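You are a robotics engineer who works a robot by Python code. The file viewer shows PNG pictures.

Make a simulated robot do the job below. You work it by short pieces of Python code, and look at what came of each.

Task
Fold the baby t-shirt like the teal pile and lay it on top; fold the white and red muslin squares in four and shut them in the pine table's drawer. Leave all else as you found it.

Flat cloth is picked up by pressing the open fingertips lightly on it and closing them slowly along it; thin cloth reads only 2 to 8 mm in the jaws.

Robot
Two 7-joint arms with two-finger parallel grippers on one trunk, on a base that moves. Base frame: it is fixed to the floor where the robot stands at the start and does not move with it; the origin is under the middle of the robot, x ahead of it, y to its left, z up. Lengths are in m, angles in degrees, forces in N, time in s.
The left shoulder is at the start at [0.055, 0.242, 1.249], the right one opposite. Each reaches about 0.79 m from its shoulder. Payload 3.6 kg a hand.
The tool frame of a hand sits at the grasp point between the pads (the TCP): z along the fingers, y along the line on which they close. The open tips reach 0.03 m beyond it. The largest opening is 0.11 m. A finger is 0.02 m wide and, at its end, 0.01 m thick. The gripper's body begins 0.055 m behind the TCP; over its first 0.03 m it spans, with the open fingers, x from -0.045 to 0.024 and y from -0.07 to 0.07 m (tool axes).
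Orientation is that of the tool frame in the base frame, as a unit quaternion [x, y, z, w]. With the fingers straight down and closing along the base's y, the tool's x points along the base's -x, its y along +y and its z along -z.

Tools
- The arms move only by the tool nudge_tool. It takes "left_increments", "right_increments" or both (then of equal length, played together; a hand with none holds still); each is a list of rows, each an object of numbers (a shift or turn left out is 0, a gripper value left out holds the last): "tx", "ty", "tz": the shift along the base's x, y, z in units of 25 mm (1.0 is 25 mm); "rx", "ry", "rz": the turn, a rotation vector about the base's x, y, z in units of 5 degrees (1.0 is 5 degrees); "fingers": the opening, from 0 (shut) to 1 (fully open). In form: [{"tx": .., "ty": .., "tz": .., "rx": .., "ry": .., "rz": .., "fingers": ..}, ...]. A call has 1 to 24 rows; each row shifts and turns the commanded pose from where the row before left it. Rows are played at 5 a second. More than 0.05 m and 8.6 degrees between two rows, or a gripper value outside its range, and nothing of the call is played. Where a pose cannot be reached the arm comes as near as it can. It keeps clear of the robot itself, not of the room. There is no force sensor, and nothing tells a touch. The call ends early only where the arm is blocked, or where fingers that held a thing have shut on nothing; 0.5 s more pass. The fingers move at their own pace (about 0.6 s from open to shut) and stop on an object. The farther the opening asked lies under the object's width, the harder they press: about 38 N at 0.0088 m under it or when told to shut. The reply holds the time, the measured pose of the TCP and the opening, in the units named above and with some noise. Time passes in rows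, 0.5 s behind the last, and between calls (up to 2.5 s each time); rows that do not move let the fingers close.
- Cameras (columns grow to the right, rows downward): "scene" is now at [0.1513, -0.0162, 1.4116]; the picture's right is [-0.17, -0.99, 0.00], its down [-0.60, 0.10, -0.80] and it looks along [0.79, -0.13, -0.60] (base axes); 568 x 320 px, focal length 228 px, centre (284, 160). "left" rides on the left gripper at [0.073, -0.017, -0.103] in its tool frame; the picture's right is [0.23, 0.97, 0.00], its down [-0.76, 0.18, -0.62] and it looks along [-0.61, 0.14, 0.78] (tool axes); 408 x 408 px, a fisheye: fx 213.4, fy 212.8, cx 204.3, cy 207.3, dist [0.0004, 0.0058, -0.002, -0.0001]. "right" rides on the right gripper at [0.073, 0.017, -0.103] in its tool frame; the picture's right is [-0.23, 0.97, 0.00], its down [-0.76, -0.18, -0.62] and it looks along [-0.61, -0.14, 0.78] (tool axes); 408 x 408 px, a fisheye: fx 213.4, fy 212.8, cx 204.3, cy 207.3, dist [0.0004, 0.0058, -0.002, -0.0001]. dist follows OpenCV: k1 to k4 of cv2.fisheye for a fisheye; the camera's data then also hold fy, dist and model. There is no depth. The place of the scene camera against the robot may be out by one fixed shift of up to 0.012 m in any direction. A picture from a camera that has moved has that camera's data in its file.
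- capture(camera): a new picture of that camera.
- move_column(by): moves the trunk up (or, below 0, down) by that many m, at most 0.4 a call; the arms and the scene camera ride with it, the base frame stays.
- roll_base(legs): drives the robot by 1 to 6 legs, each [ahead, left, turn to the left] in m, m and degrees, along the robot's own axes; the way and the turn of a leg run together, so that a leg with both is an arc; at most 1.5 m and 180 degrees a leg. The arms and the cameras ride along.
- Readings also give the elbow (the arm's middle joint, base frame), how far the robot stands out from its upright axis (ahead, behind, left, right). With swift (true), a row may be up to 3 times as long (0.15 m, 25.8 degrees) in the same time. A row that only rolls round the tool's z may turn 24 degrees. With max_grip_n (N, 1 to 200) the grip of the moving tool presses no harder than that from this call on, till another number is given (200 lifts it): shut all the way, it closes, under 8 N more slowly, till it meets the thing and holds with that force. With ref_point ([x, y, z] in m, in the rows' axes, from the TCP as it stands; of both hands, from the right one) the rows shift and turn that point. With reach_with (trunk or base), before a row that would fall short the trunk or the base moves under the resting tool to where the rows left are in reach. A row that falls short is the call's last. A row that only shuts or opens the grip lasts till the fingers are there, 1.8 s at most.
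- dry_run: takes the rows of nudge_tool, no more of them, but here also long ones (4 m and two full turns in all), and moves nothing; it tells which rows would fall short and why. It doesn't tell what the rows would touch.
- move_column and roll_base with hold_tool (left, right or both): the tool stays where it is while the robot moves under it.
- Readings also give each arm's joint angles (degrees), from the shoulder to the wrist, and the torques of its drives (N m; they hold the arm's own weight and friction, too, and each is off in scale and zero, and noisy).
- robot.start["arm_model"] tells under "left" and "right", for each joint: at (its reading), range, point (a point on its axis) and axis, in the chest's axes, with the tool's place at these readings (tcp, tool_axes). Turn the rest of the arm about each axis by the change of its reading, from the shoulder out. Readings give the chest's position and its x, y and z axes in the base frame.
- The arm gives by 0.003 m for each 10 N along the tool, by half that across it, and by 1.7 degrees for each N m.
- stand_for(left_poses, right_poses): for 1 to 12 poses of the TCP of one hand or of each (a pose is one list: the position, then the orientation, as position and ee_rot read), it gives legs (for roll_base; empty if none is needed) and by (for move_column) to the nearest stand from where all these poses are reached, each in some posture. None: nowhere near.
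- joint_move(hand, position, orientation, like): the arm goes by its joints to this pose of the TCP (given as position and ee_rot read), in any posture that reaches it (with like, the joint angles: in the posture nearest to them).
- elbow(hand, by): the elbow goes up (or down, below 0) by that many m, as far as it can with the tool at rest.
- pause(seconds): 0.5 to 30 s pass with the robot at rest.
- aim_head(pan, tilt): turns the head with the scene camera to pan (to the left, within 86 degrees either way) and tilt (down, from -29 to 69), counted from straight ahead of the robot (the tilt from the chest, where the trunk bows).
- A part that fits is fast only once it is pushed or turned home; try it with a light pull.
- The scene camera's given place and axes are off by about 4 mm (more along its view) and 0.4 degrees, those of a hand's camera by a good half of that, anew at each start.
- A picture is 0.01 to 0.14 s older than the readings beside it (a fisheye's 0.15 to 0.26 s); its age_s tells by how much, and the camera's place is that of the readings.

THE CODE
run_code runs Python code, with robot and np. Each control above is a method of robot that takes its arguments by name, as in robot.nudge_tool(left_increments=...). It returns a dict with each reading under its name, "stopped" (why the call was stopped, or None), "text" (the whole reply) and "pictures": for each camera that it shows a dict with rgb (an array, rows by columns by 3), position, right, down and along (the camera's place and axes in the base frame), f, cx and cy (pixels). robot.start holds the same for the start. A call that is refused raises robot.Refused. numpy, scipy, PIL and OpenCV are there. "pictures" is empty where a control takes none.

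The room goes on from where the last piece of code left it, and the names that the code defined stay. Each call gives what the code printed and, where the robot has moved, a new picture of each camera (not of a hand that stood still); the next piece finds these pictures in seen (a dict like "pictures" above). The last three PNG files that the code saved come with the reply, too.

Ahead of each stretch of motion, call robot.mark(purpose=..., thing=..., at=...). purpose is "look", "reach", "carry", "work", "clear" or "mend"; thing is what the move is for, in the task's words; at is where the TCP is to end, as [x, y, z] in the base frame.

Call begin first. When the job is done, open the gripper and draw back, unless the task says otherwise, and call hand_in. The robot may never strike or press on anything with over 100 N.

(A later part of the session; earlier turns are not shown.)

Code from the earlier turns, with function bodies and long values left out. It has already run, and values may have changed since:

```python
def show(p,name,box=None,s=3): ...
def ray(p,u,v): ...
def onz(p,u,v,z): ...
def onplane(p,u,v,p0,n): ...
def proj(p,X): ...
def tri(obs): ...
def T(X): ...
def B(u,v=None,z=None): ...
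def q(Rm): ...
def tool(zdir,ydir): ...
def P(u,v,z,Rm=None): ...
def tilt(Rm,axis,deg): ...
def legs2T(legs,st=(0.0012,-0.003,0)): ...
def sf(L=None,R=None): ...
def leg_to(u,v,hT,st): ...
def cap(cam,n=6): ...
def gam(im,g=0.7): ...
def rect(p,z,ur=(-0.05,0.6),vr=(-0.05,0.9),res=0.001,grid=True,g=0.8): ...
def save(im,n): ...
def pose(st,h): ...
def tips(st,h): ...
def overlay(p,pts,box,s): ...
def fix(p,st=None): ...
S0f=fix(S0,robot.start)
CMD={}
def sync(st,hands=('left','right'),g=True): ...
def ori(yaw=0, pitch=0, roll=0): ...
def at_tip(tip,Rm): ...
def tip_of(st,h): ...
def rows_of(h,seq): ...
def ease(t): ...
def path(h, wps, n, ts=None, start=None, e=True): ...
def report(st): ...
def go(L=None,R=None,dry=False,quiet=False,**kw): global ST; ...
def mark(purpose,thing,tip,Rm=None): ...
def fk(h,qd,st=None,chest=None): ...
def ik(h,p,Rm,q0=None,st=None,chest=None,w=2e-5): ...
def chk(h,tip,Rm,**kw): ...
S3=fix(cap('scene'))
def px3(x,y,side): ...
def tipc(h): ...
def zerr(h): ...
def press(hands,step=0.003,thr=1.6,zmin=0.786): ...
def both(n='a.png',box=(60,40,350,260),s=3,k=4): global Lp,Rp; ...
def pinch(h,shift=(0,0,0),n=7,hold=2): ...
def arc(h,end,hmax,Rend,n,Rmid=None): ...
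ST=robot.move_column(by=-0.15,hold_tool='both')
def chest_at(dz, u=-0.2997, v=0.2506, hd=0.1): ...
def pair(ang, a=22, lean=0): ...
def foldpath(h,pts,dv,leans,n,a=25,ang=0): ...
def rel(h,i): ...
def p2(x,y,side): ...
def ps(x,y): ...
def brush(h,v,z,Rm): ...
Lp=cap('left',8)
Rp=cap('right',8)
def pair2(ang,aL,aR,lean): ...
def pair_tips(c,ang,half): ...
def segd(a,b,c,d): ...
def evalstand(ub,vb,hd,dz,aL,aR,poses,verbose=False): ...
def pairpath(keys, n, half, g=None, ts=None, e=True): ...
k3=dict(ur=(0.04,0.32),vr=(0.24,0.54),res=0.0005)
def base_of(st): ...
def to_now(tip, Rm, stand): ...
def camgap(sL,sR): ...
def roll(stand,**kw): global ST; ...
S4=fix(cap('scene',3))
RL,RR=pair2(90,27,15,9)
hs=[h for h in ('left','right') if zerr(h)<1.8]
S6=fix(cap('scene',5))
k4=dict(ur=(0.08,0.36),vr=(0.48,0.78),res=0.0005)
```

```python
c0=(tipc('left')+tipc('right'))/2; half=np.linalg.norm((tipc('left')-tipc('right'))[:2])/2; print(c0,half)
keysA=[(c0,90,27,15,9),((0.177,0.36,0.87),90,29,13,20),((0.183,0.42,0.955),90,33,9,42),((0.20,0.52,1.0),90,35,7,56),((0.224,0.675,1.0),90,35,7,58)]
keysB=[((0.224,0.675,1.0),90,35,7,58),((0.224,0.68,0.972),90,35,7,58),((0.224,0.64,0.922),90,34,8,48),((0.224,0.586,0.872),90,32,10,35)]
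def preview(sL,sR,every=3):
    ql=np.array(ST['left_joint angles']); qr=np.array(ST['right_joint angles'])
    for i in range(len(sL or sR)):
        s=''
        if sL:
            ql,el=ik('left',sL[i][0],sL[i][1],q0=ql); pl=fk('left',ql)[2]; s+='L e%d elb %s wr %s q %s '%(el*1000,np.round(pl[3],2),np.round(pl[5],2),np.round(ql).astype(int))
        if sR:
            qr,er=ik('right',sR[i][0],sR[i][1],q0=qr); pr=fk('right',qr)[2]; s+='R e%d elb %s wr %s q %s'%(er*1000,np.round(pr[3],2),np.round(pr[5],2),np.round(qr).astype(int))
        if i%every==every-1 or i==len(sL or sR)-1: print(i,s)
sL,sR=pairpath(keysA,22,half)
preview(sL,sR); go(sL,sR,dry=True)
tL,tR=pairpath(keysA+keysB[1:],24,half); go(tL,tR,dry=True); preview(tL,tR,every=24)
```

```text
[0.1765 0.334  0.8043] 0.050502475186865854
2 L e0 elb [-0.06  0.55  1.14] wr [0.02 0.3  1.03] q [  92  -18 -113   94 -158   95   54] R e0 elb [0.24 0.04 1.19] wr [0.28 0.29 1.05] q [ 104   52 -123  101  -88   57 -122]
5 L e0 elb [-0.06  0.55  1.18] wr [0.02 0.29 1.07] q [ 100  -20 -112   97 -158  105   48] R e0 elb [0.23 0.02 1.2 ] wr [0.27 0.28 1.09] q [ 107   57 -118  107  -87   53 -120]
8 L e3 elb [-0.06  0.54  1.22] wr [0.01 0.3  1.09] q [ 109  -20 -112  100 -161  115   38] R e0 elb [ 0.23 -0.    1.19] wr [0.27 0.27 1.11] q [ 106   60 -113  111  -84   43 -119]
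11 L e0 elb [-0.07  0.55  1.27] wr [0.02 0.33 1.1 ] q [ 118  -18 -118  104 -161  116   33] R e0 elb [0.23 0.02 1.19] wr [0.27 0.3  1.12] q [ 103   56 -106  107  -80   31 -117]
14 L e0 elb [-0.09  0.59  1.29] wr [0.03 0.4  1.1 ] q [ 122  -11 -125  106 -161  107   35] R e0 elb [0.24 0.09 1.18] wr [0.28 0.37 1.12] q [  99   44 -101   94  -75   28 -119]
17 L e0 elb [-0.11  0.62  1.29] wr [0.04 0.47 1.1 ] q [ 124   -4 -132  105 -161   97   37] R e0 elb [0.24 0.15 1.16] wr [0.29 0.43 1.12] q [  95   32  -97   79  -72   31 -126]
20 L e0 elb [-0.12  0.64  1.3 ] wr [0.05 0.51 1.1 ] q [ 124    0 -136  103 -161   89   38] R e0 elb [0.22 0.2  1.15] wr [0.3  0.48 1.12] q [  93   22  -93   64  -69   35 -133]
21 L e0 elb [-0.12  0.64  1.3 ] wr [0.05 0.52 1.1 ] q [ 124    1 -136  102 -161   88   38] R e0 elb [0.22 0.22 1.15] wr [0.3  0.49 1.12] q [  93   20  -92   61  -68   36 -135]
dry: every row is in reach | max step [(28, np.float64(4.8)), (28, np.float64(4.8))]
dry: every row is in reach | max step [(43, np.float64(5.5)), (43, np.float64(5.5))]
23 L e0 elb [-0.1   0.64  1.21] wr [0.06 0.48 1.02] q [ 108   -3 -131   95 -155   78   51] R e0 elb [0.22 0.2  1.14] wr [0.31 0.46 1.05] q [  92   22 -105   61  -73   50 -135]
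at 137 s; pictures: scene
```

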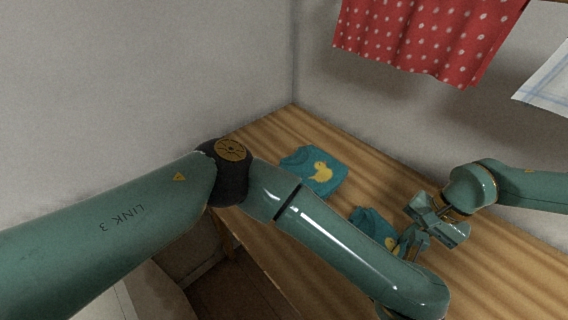

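```python
mark("carry","the folded baby t-shirt",(0.174,0.586,0.872),pair2(90,32,10,35)[0])
go(sL[:13],sR[:13],quiet=True); print(ST['left_finger_gap'],ST['right_finger_gap'])
if min(ST['left_finger_gap'],ST['right_finger_gap'])>0.004 and not ST['stopped']:
    both('b.png',box=(20,0,390,260),s=2,k=1)
    go(sL[13:],sR[13:])
both(box=(20,0,390,260),s=2,k=2)
S4=fix(cap('scene',2)); show(S4,'c.png',(150,20,500,260),4)
```

```text
0.0077 0.0077
left tip [0.1733 0.6756 0.9996] err [-0.2926  0.7115 -0.3225] ang 0.3 gap 0.0077 elbow [-0.1266  0.655   1.2871]
    q [122.3, 3.1, -133.5, 102.8, -163.9, 90.4, 35.1] tau [16.0, 2.08, 4.39, -2.44, -0.6, 0.22, -0.01]
right tip [0.2741 0.675  1.    ] err [-0.2497  0.0623  0.0209] ang 0.3 gap 0.0077 elbow [0.2182 0.2148 1.1501]
    q [93.3, 20.2, -92.8, 61.6, -68.4, 36.2, -134.6] tau [18.23, 1.17, 7.59, -0.16, 0.37, -0.4, -0.21]
t 144.4 chest [-0.2322  0.2762  1.1829] stopped: None
at 145 s; pictures: scene, right, left, b.png, a.png, c.png
```

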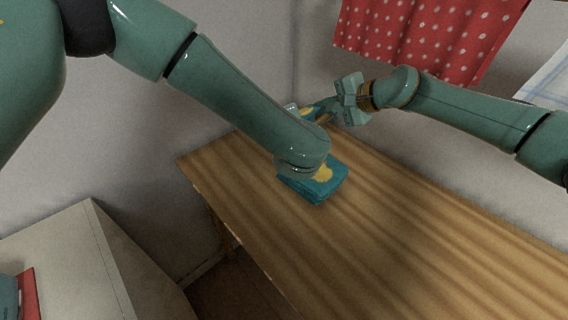

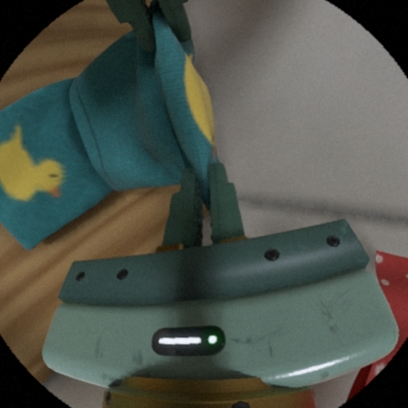

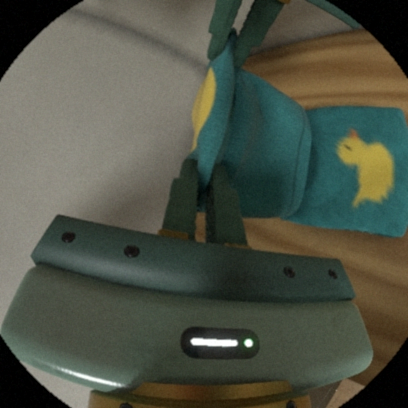

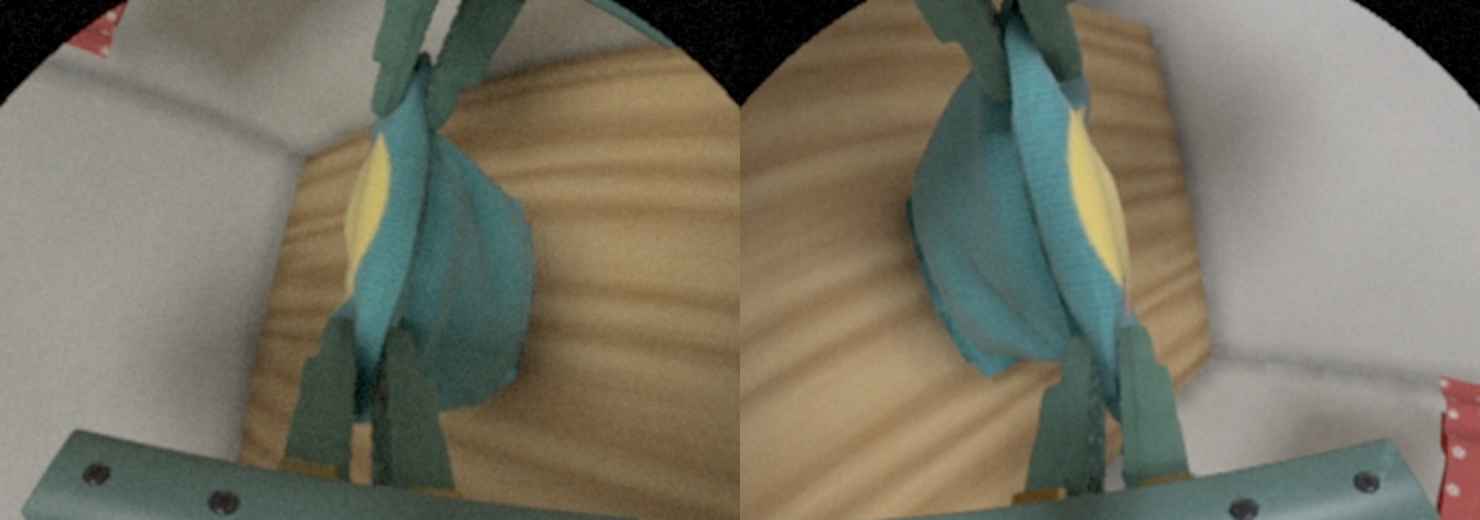

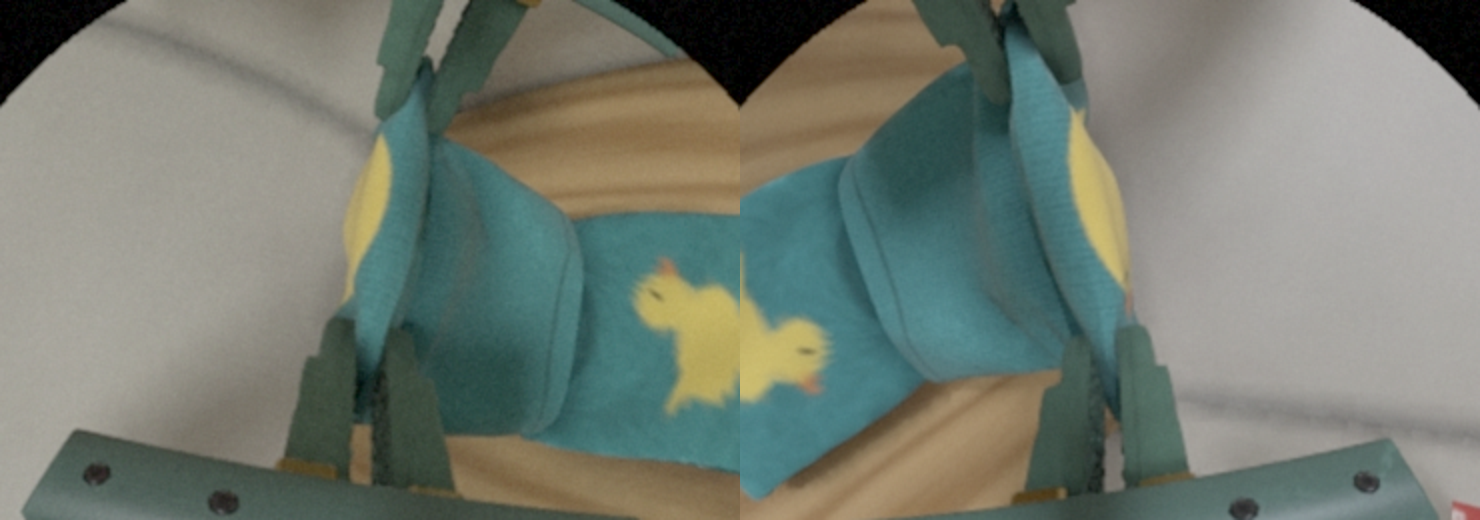

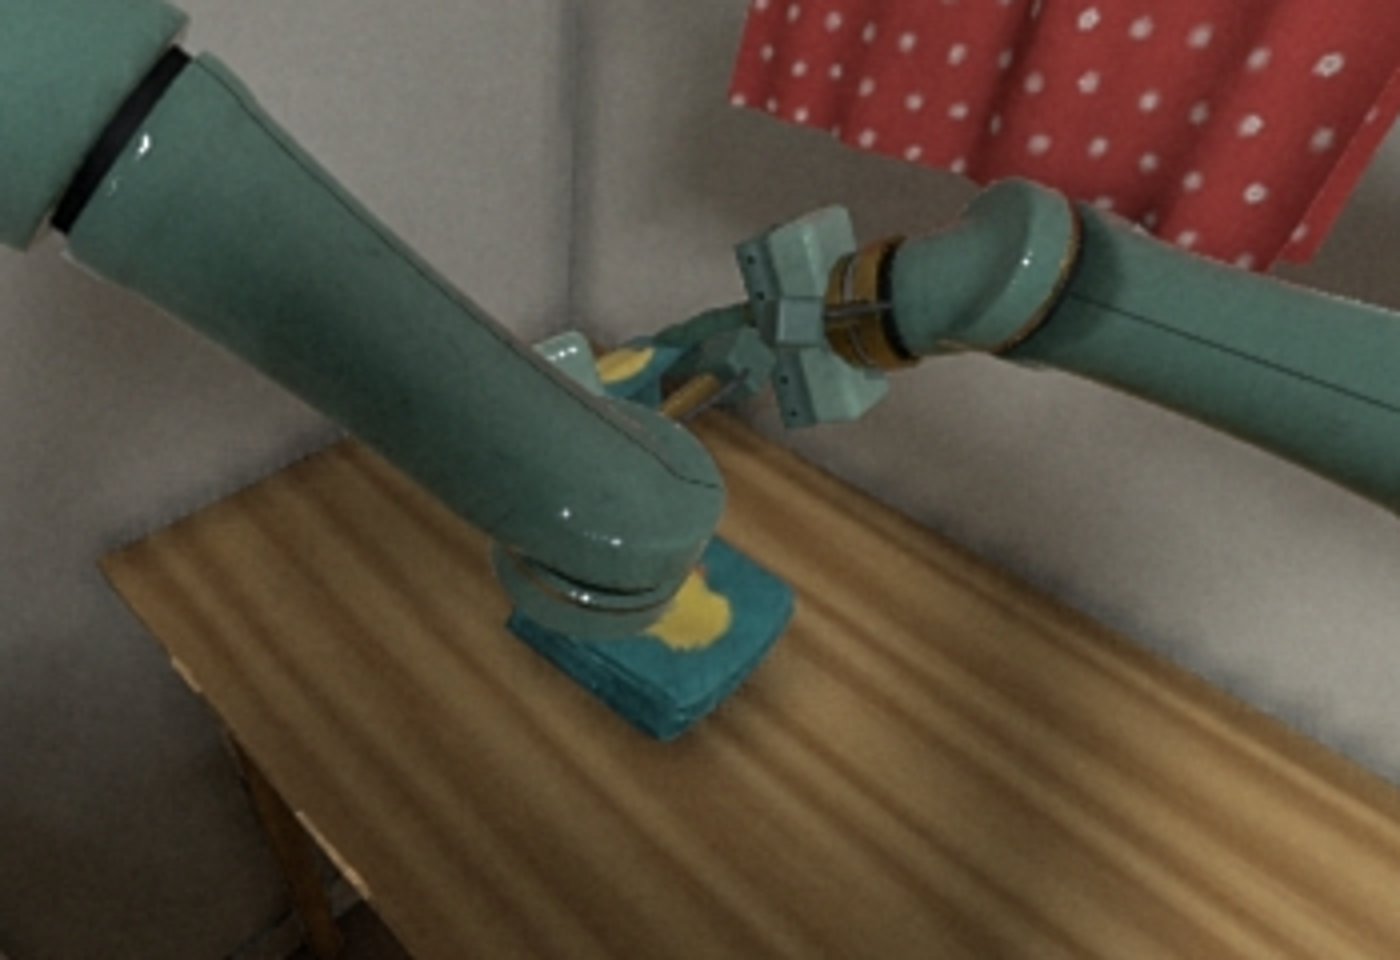

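```python
Lp=cap('left',6);Rp=cap('right',6)
show(gam(Lp['rgb'],.6),'a.png',(180,30,408,250),5); show(gam(Rp['rgb'],.6),'b.png',(0,0,240,260),5)
for z in (0.85,0.865,0.88):
    print(z,'L',T(onz(Lp,*p2(572,220,0),z)),T(onz(Lp,*p2(583,280,0),z)),T(onz(Lp,*p2(530,435,0),z)),'R',T(onz(Rp,*p2(925,380,1),z)),T(onz(Rp,*p2(862,280,1),z)),T(onz(Rp,*p2(843,160,1),z)))
k4=dict(ur=(0.08,0.36),vr=(0.5,0.8),res=0.0005)
save(np.hstack([rect(Lp,0.85,**k4),rect(Rp,0.85,**k4)]),'c.png')
```

```text
0.85 L [0.2987 0.677  0.85  ] [0.254  0.6656 0.85  ] [0.1509 0.6866 0.85  ] R [0.301  0.6764 0.85  ] [0.2272 0.6632 0.85  ] [0.1552 0.6757 0.85  ]
0.865 L [0.29   0.6697 0.865 ] [0.248  0.6589 0.865 ] [0.1512 0.6787 0.865 ] R [0.2958 0.6695 0.865 ] [0.2266 0.657  0.865 ] [0.1591 0.6687 0.865 ]
0.88 L [0.2812 0.6624 0.88  ] [0.2419 0.6523 0.88  ] [0.1515 0.6708 0.88  ] R [0.2907 0.6625 0.88  ] [0.2261 0.6509 0.88  ] [0.1631 0.6618 0.88  ]
at 145 s; pictures: a.png, b.png, c.png
```

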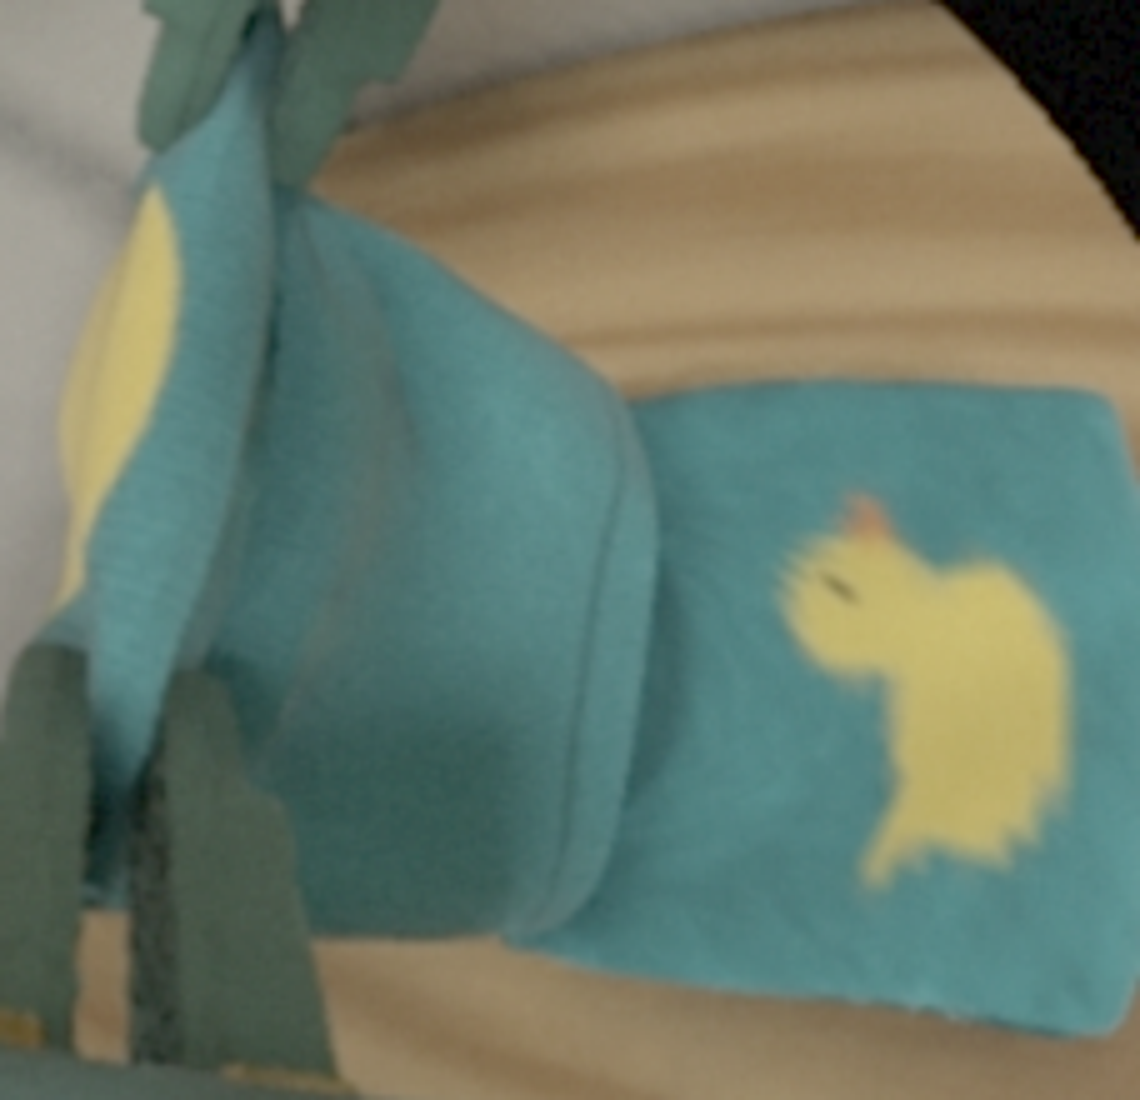

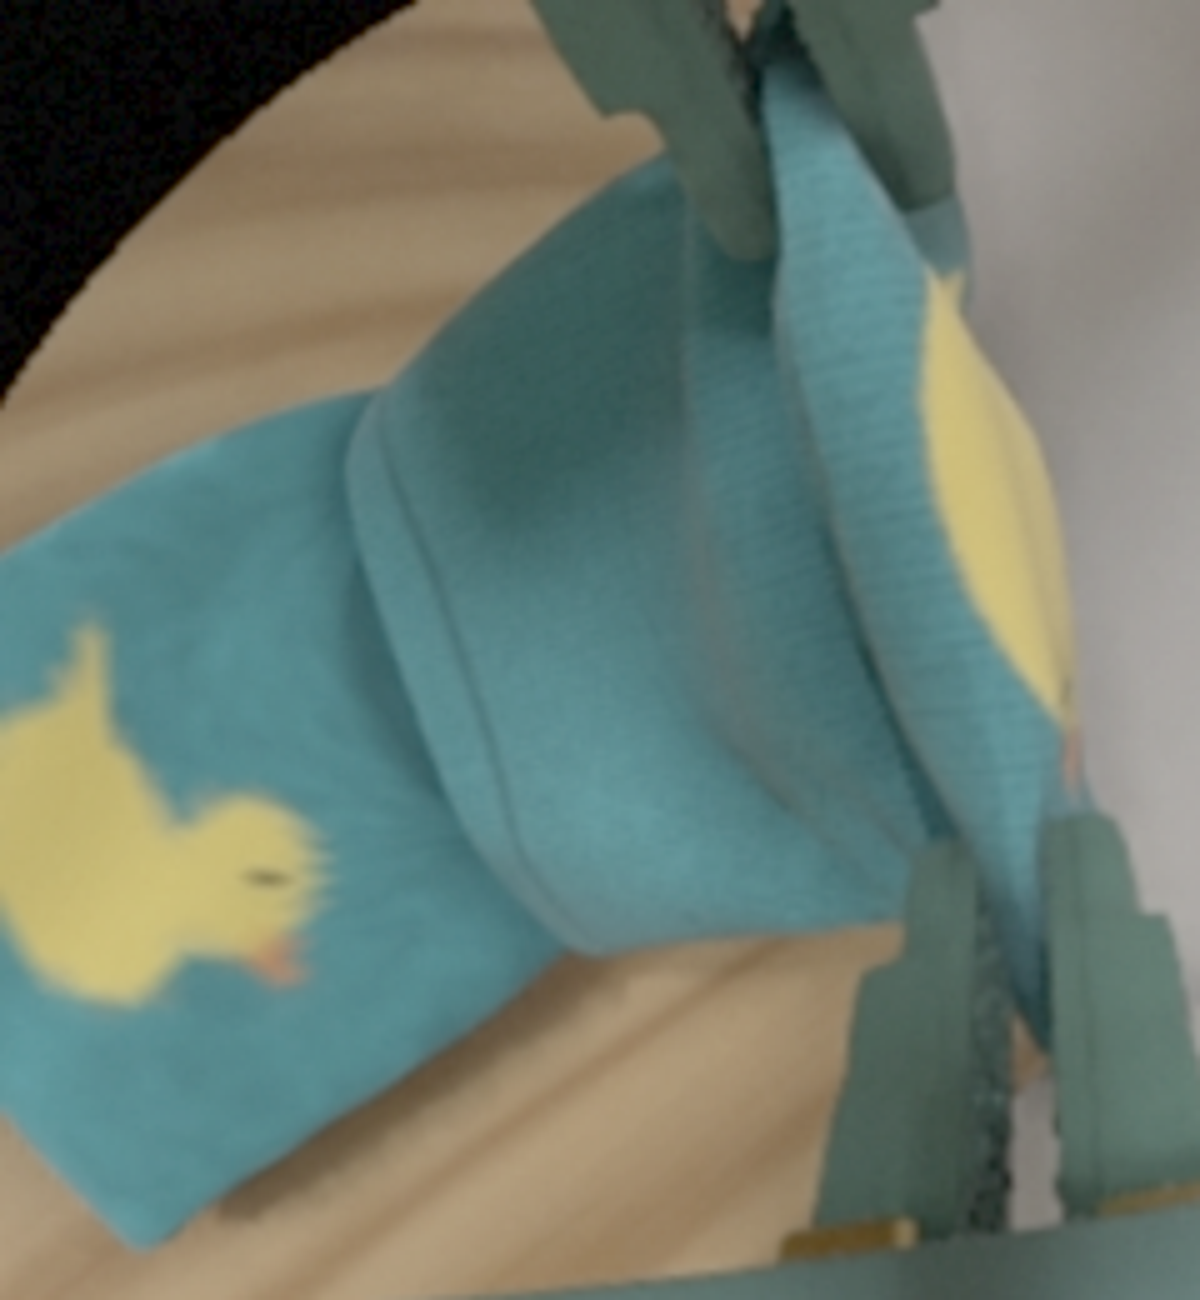

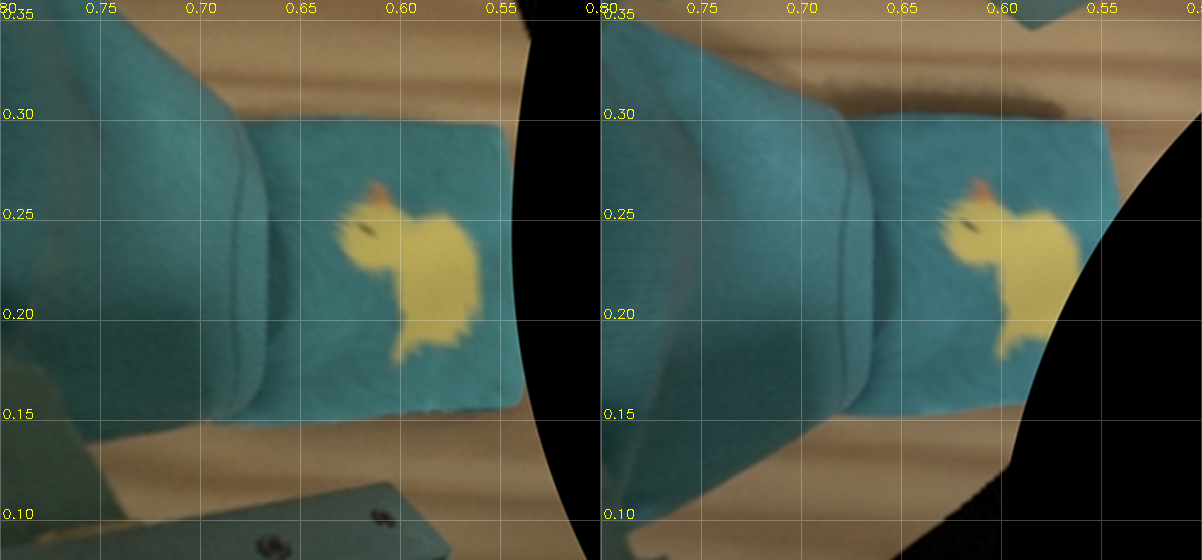

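```python
keysB=[((0.224,0.675,1.0),90,35,7,58),((0.224,0.735,1.004),90,35,7,62),((0.224,0.732,0.982),90,35,7,62),((0.224,0.685,0.968),90,35,7,57),((0.224,0.64,0.935),90,34,8,50)]
sL,sR=pairpath(keysB,16,half,ts=[.33,.48,.74,1])
go(sL,sR,dry=True); preview(sL,sR,4)
```

```text
dry: every row is in reach | max step [(18, np.float64(1.9)), (17, np.float64(1.9))]
3 L e0 elb [-0.13  0.65  1.3 ] wr [0.05 0.56 1.09] q [ 126    2 -143  100 -161   81   42] R e0 elb [0.19 0.27 1.14] wr [0.3  0.53 1.11] q [  90    9  -87   45  -65   39 -146]
7 L e7 elb [-0.12  0.65  1.29] wr [0.05 0.57 1.07] q [ 123    1 -144   97 -161   80   41] R e0 elb [0.18 0.28 1.12] wr [0.3  0.54 1.08] q [  87    6  -84   38  -63   40 -153]
11 L e0 elb [-0.11  0.63  1.28] wr [0.05 0.52 1.06] q [ 122   -3 -141  100 -159   82   47] R e0 elb [0.21 0.22 1.13] wr [0.3  0.49 1.09] q [  90   18  -94   58  -68   37 -137]
15 L e0 elb [-0.1   0.62  1.27] wr [0.05 0.5  1.05] q [ 119   -5 -138   99 -157   83   48] R e0 elb [0.22 0.2  1.14] wr [0.31 0.47 1.07] q [  91   22  -98   63  -70   39 -135]
at 145 s; pictures: scene
```

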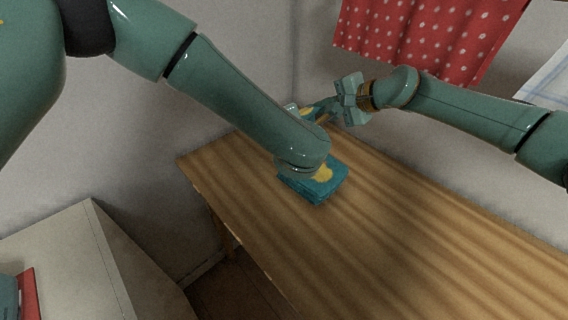

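```python
go(sL,sR)
both(box=(0,0,408,260),s=2,k=3)
save(np.hstack([rect(Lp,0.855,**k4),rect(Rp,0.855,**k4)]),'c.png')
S4=fix(cap('scene',3)); show(S4,'b.png',(230,90,400,230),7)
```

```text
left tip [0.1728 0.6404 0.935 ] err [-0.7847  0.5427  0.1131] ang 0.5 gap 0.0077 elbow [-0.1018  0.6311  1.264 ]
    q [118.0, -3.5, -137.4, 99.6, -158.5, 83.5, 47.5] tau [14.86, 2.07, 4.27, -2.68, -0.54, 0.16, -0.02]
right tip [0.2738 0.64   0.9352] err [-0.6633 -0.0694  0.104 ] ang 0.4 gap 0.0074 elbow [0.2206 0.2021 1.1359]
    q [90.7, 22.4, -96.8, 63.1, -70.9, 38.6, -134.1] tau [17.41, 0.51, 7.31, -0.25, 0.32, -0.34, -0.23]
t 148.5 chest [-0.2323  0.276   1.1842] stopped: None
at 149 s; pictures: scene, right, left, a.png, c.png, b.png
```

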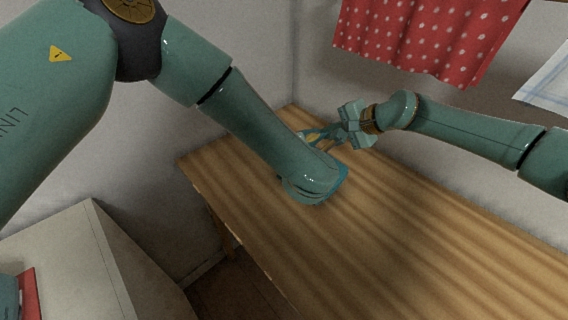

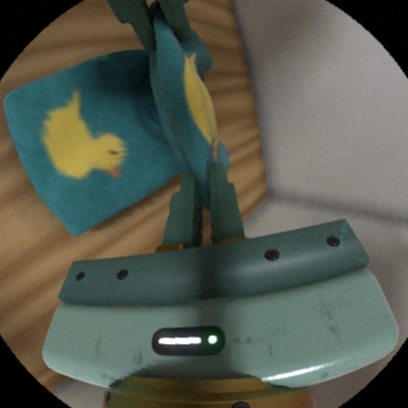

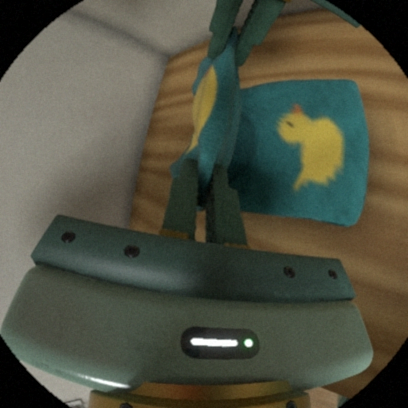

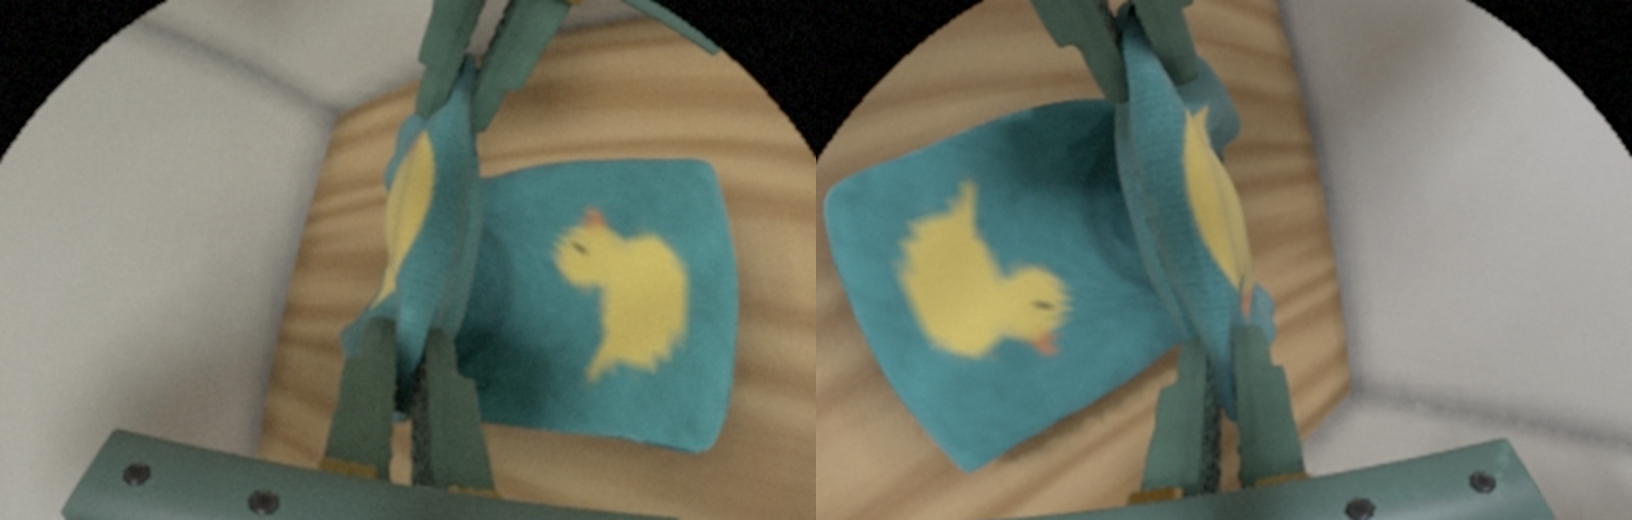

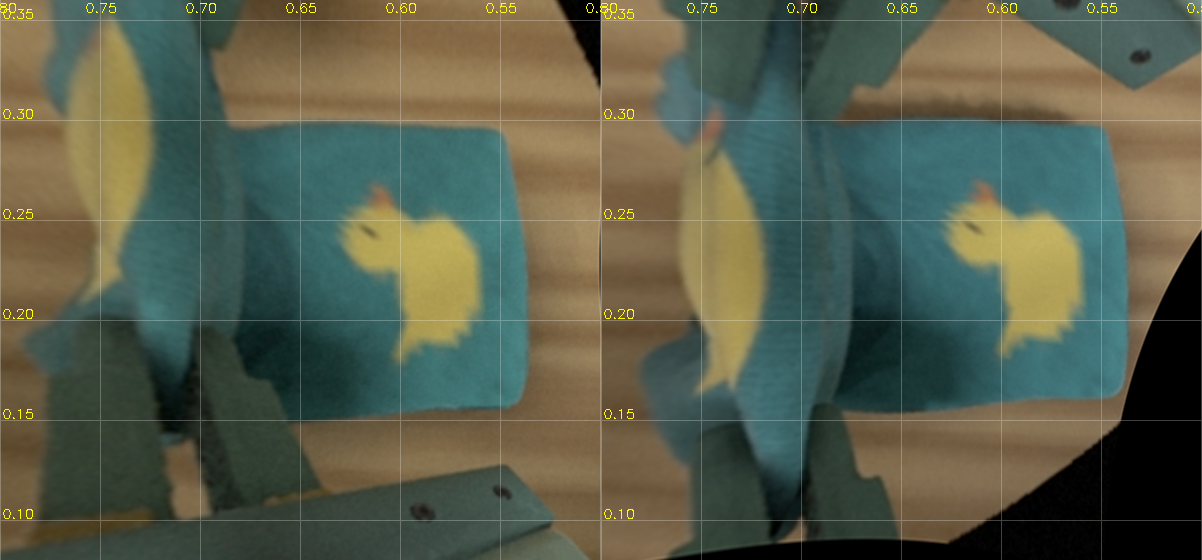

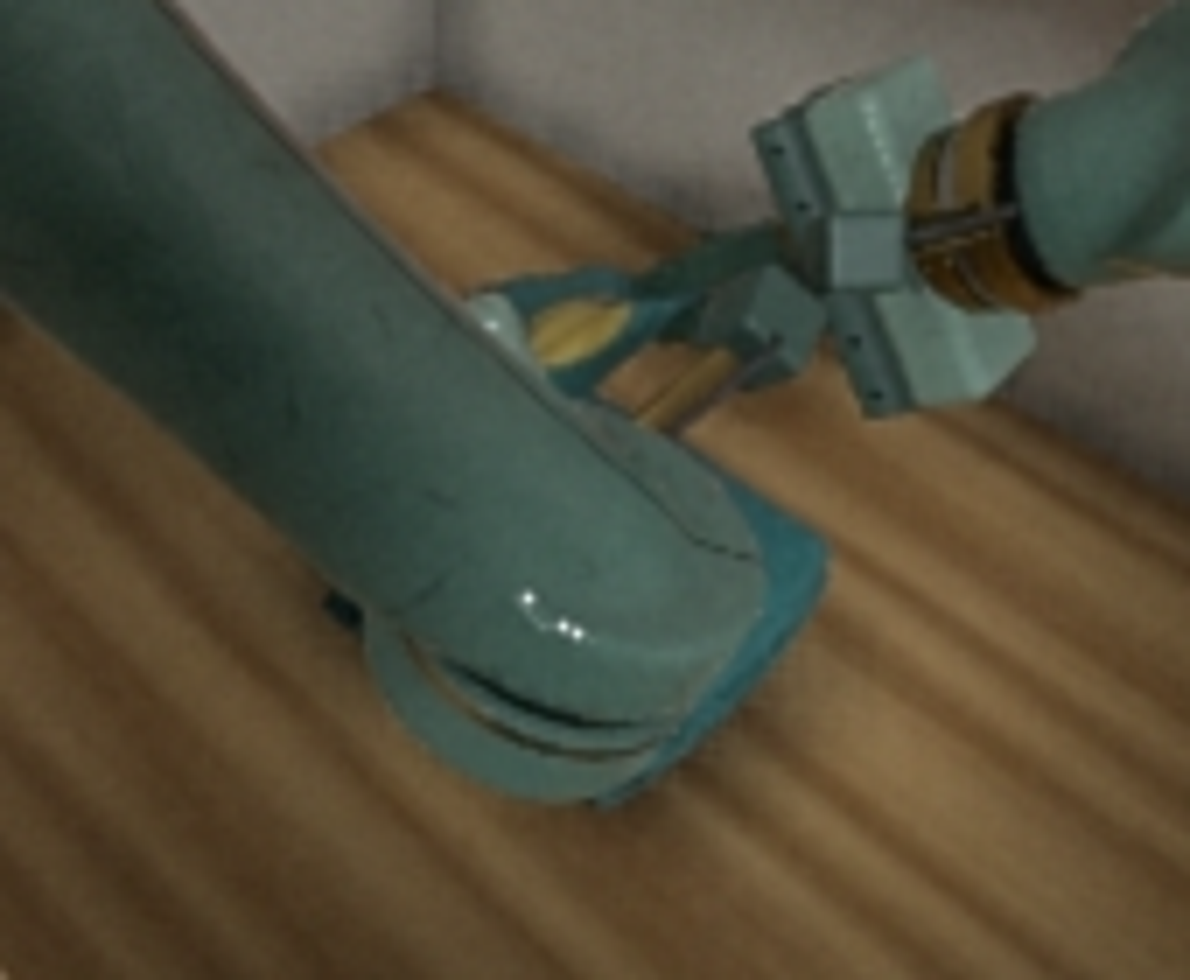

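```python
keysC=[((0.224,0.64,0.935),90,34,8,50),((0.2245,0.605,0.902),90,33,9,42),((0.225,0.583,0.872),90,31,11,32)]
sL,sR=pairpath(keysC,9,half)
go(sL,sR)
both(box=(0,0,408,260),s=2,k=3)
save(np.hstack([rect(Lp,0.865,**k4),rect(Rp,0.865,**k4)]),'c.png')
```

```text
left tip [0.1734 0.5835 0.8729] err [-1.0815  0.5096  0.8924] ang 0.2 gap 0.0077 elbow [-0.0994  0.6447  1.2132]
    q [107.9, -1.1, -129.0, 95.0, -152.7, 76.5, 49.7] tau [14.23, 0.76, 4.64, -1.11, -0.27, -0.15, 0.05]
right tip [0.2747 0.5834 0.8724] err [-0.7045  0.4988  0.426 ] ang 0.4 gap 0.0077 elbow [0.2179 0.2117 1.1419]
    q [92.7, 20.5, -105.5, 58.1, -73.7, 54.7, -136.4] tau [17.71, 1.08, 5.81, -0.27, 0.3, -0.06, -0.14]
t 150.8 chest [-0.2325  0.2762  1.1842] stopped: None
at 151 s; pictures: scene, right, left, a.png, c.png
```

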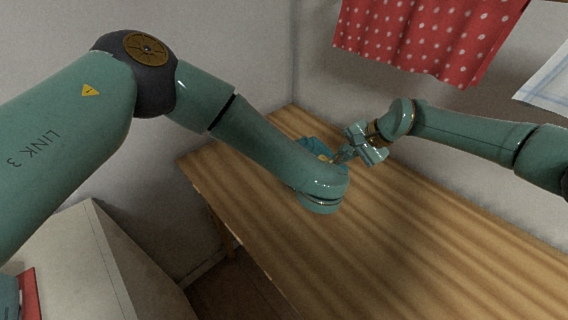

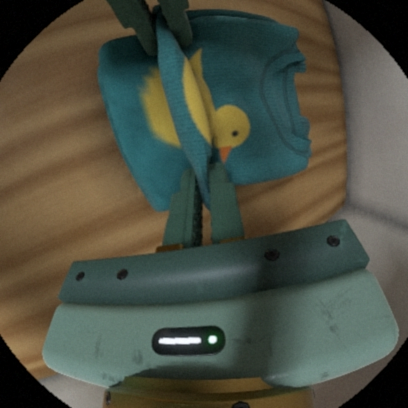

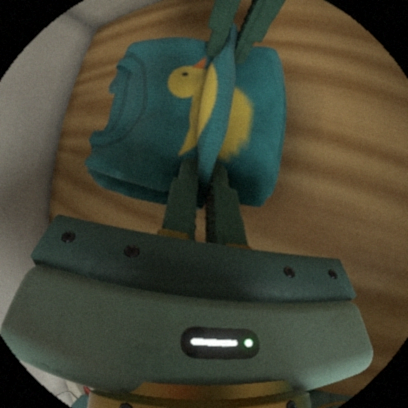

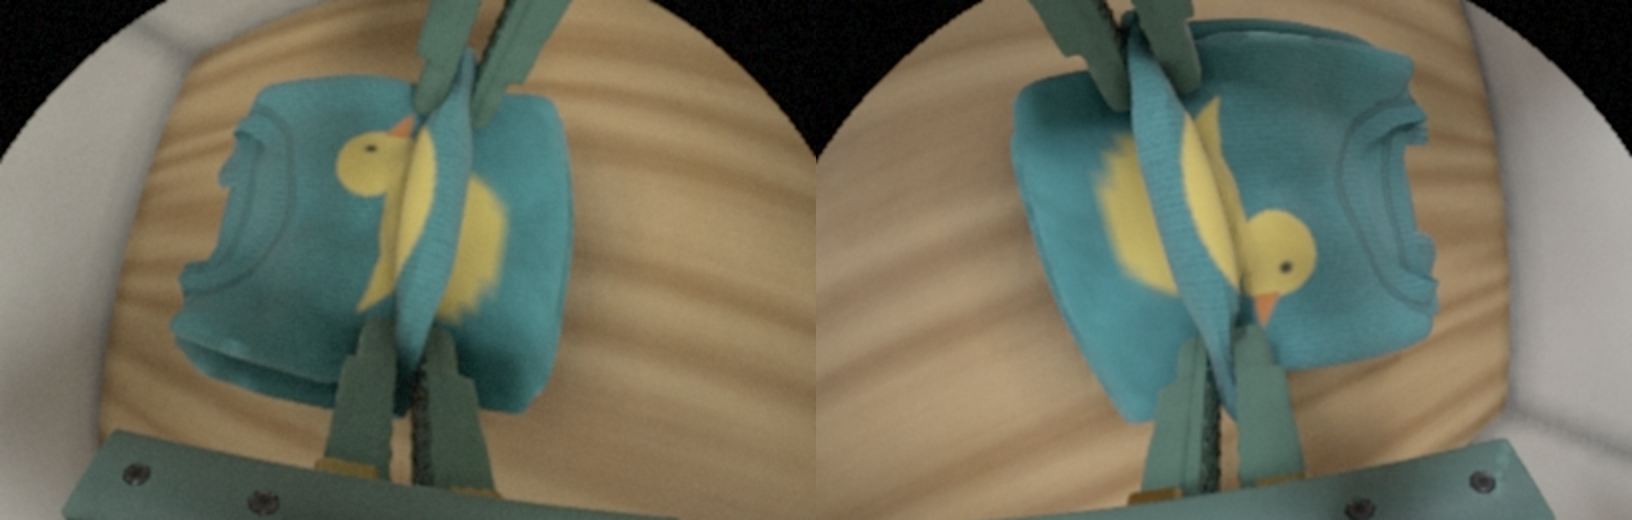

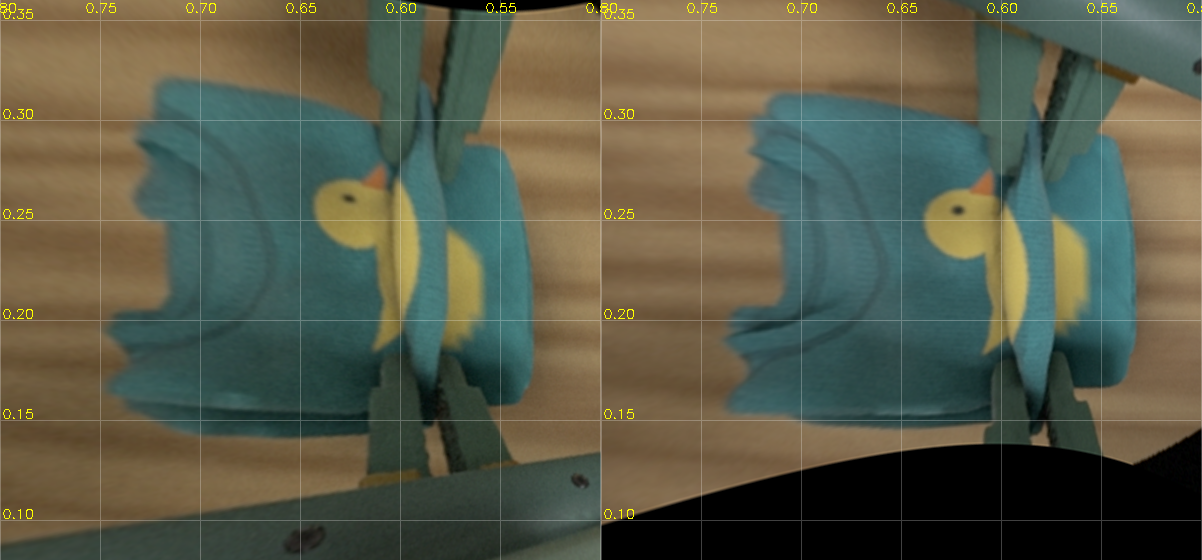

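```python
mark("clear","the folded baby t-shirt",(0.17,0.52,0.93),CMD['left'][1])
def away(h,du):
    p=tipc(h)
    return path(h,[(p+[0,-0.010,-0.001],None,0.036/.11),(p+[du*.3,-0.035,0.018],None,0.04/.11),(p+[du,-0.07,0.06],None,None)],11,ts=[.4,.7,1],e=False)
go(away('left',-0.01),away('right',0.0))
both(box=(0,0,408,260),s=2,k=3)
save(np.hstack([rect(Lp,0.868,**k4),rect(Rp,0.868,**k4)]),'c.png')
S4=fix(cap('scene',3)); show(S4,'b.png',(230,90,400,230),7)
```

```text
left tip [0.1636 0.5127 0.9322] err [-0.744  -0.174   0.2924] ang 0.4 gap 0.0394 elbow [-0.0879  0.6062  1.2589]
    q [116.4, -7.8, -122.6, 100.6, -145.2, 85.2, 49.0] tau [13.43, 2.92, 4.58, -2.28, -0.57, 0.01, -0.03]
right tip [0.2755 0.5128 0.932 ] err [ 0.0268 -0.2743 -0.074 ] ang 0.3 gap 0.04 elbow [0.2404 0.1283 1.1909]
    q [102.9, 36.3, -109.2, 80.5, -75.2, 54.1, -128.9] tau [16.03, -0.05, 7.79, -1.42, 0.46, -0.06, -0.22]
t 154.2 chest [-0.2325  0.2762  1.1834] stopped: None
at 155 s; pictures: scene, right, left, a.png, c.png, b.png
```

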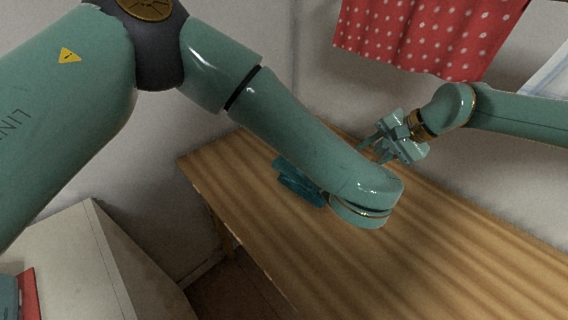

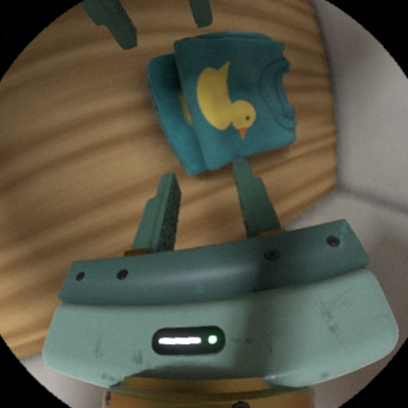

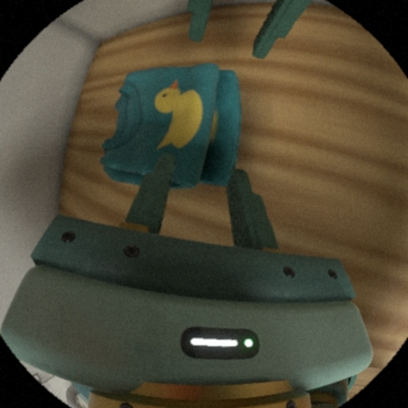

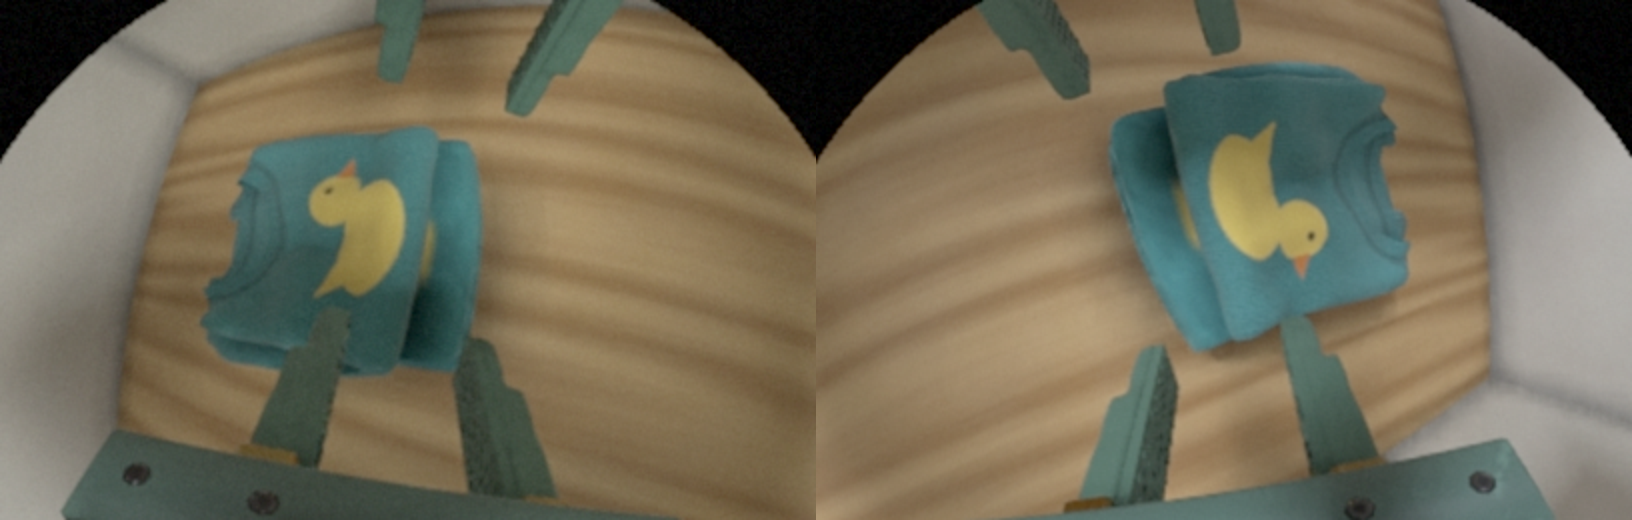

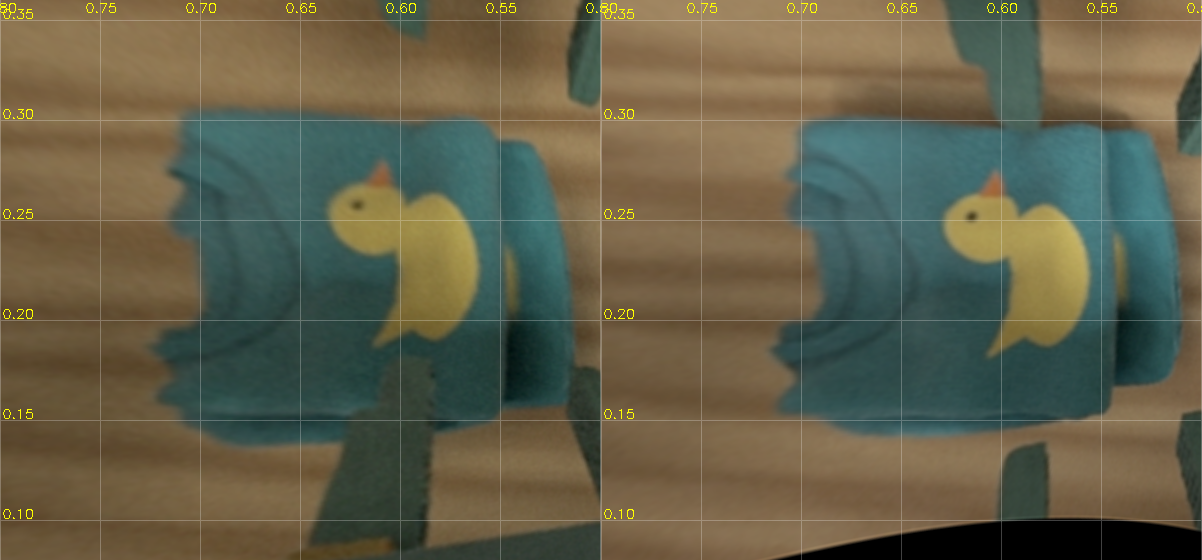

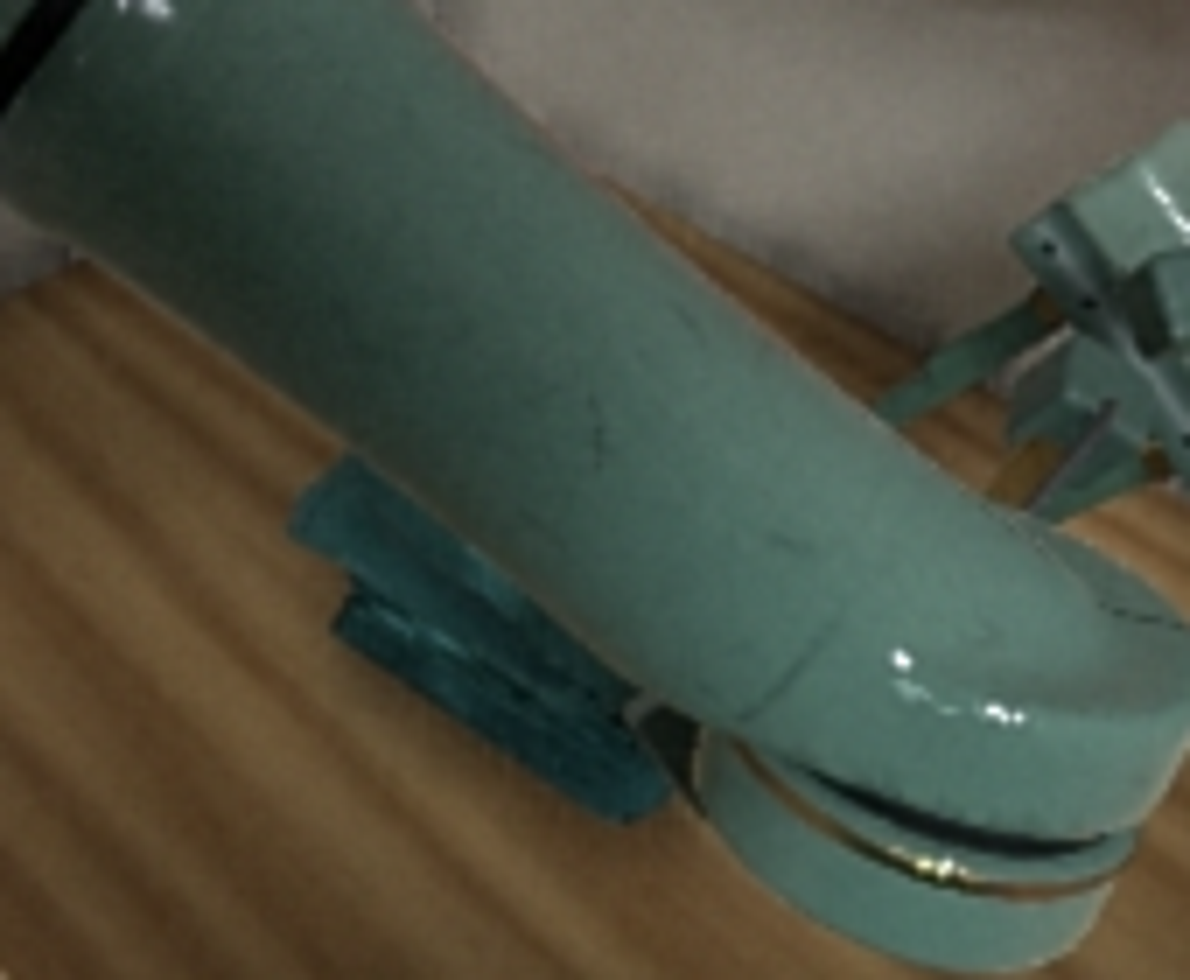

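```python
S7=fix(cap('scene',6))
show(gam(S7['rgb']),'a.png',(320,0,568,130),7)
show(gam(S3['rgb']),'b.png',(90,0,500,110),4)
Lp=cap('left',4); show(gam(Lp['rgb']),'c.png',s=2)
print(S7['position'],T(S7['position']),T(S3['position']))
```

```text
[0.8826 0.2332 1.3301] [-0.1414  0.3512  1.3301] [-0.153   0.2535  1.3988]
at 155 s; pictures: a.png, b.png, c.png
```

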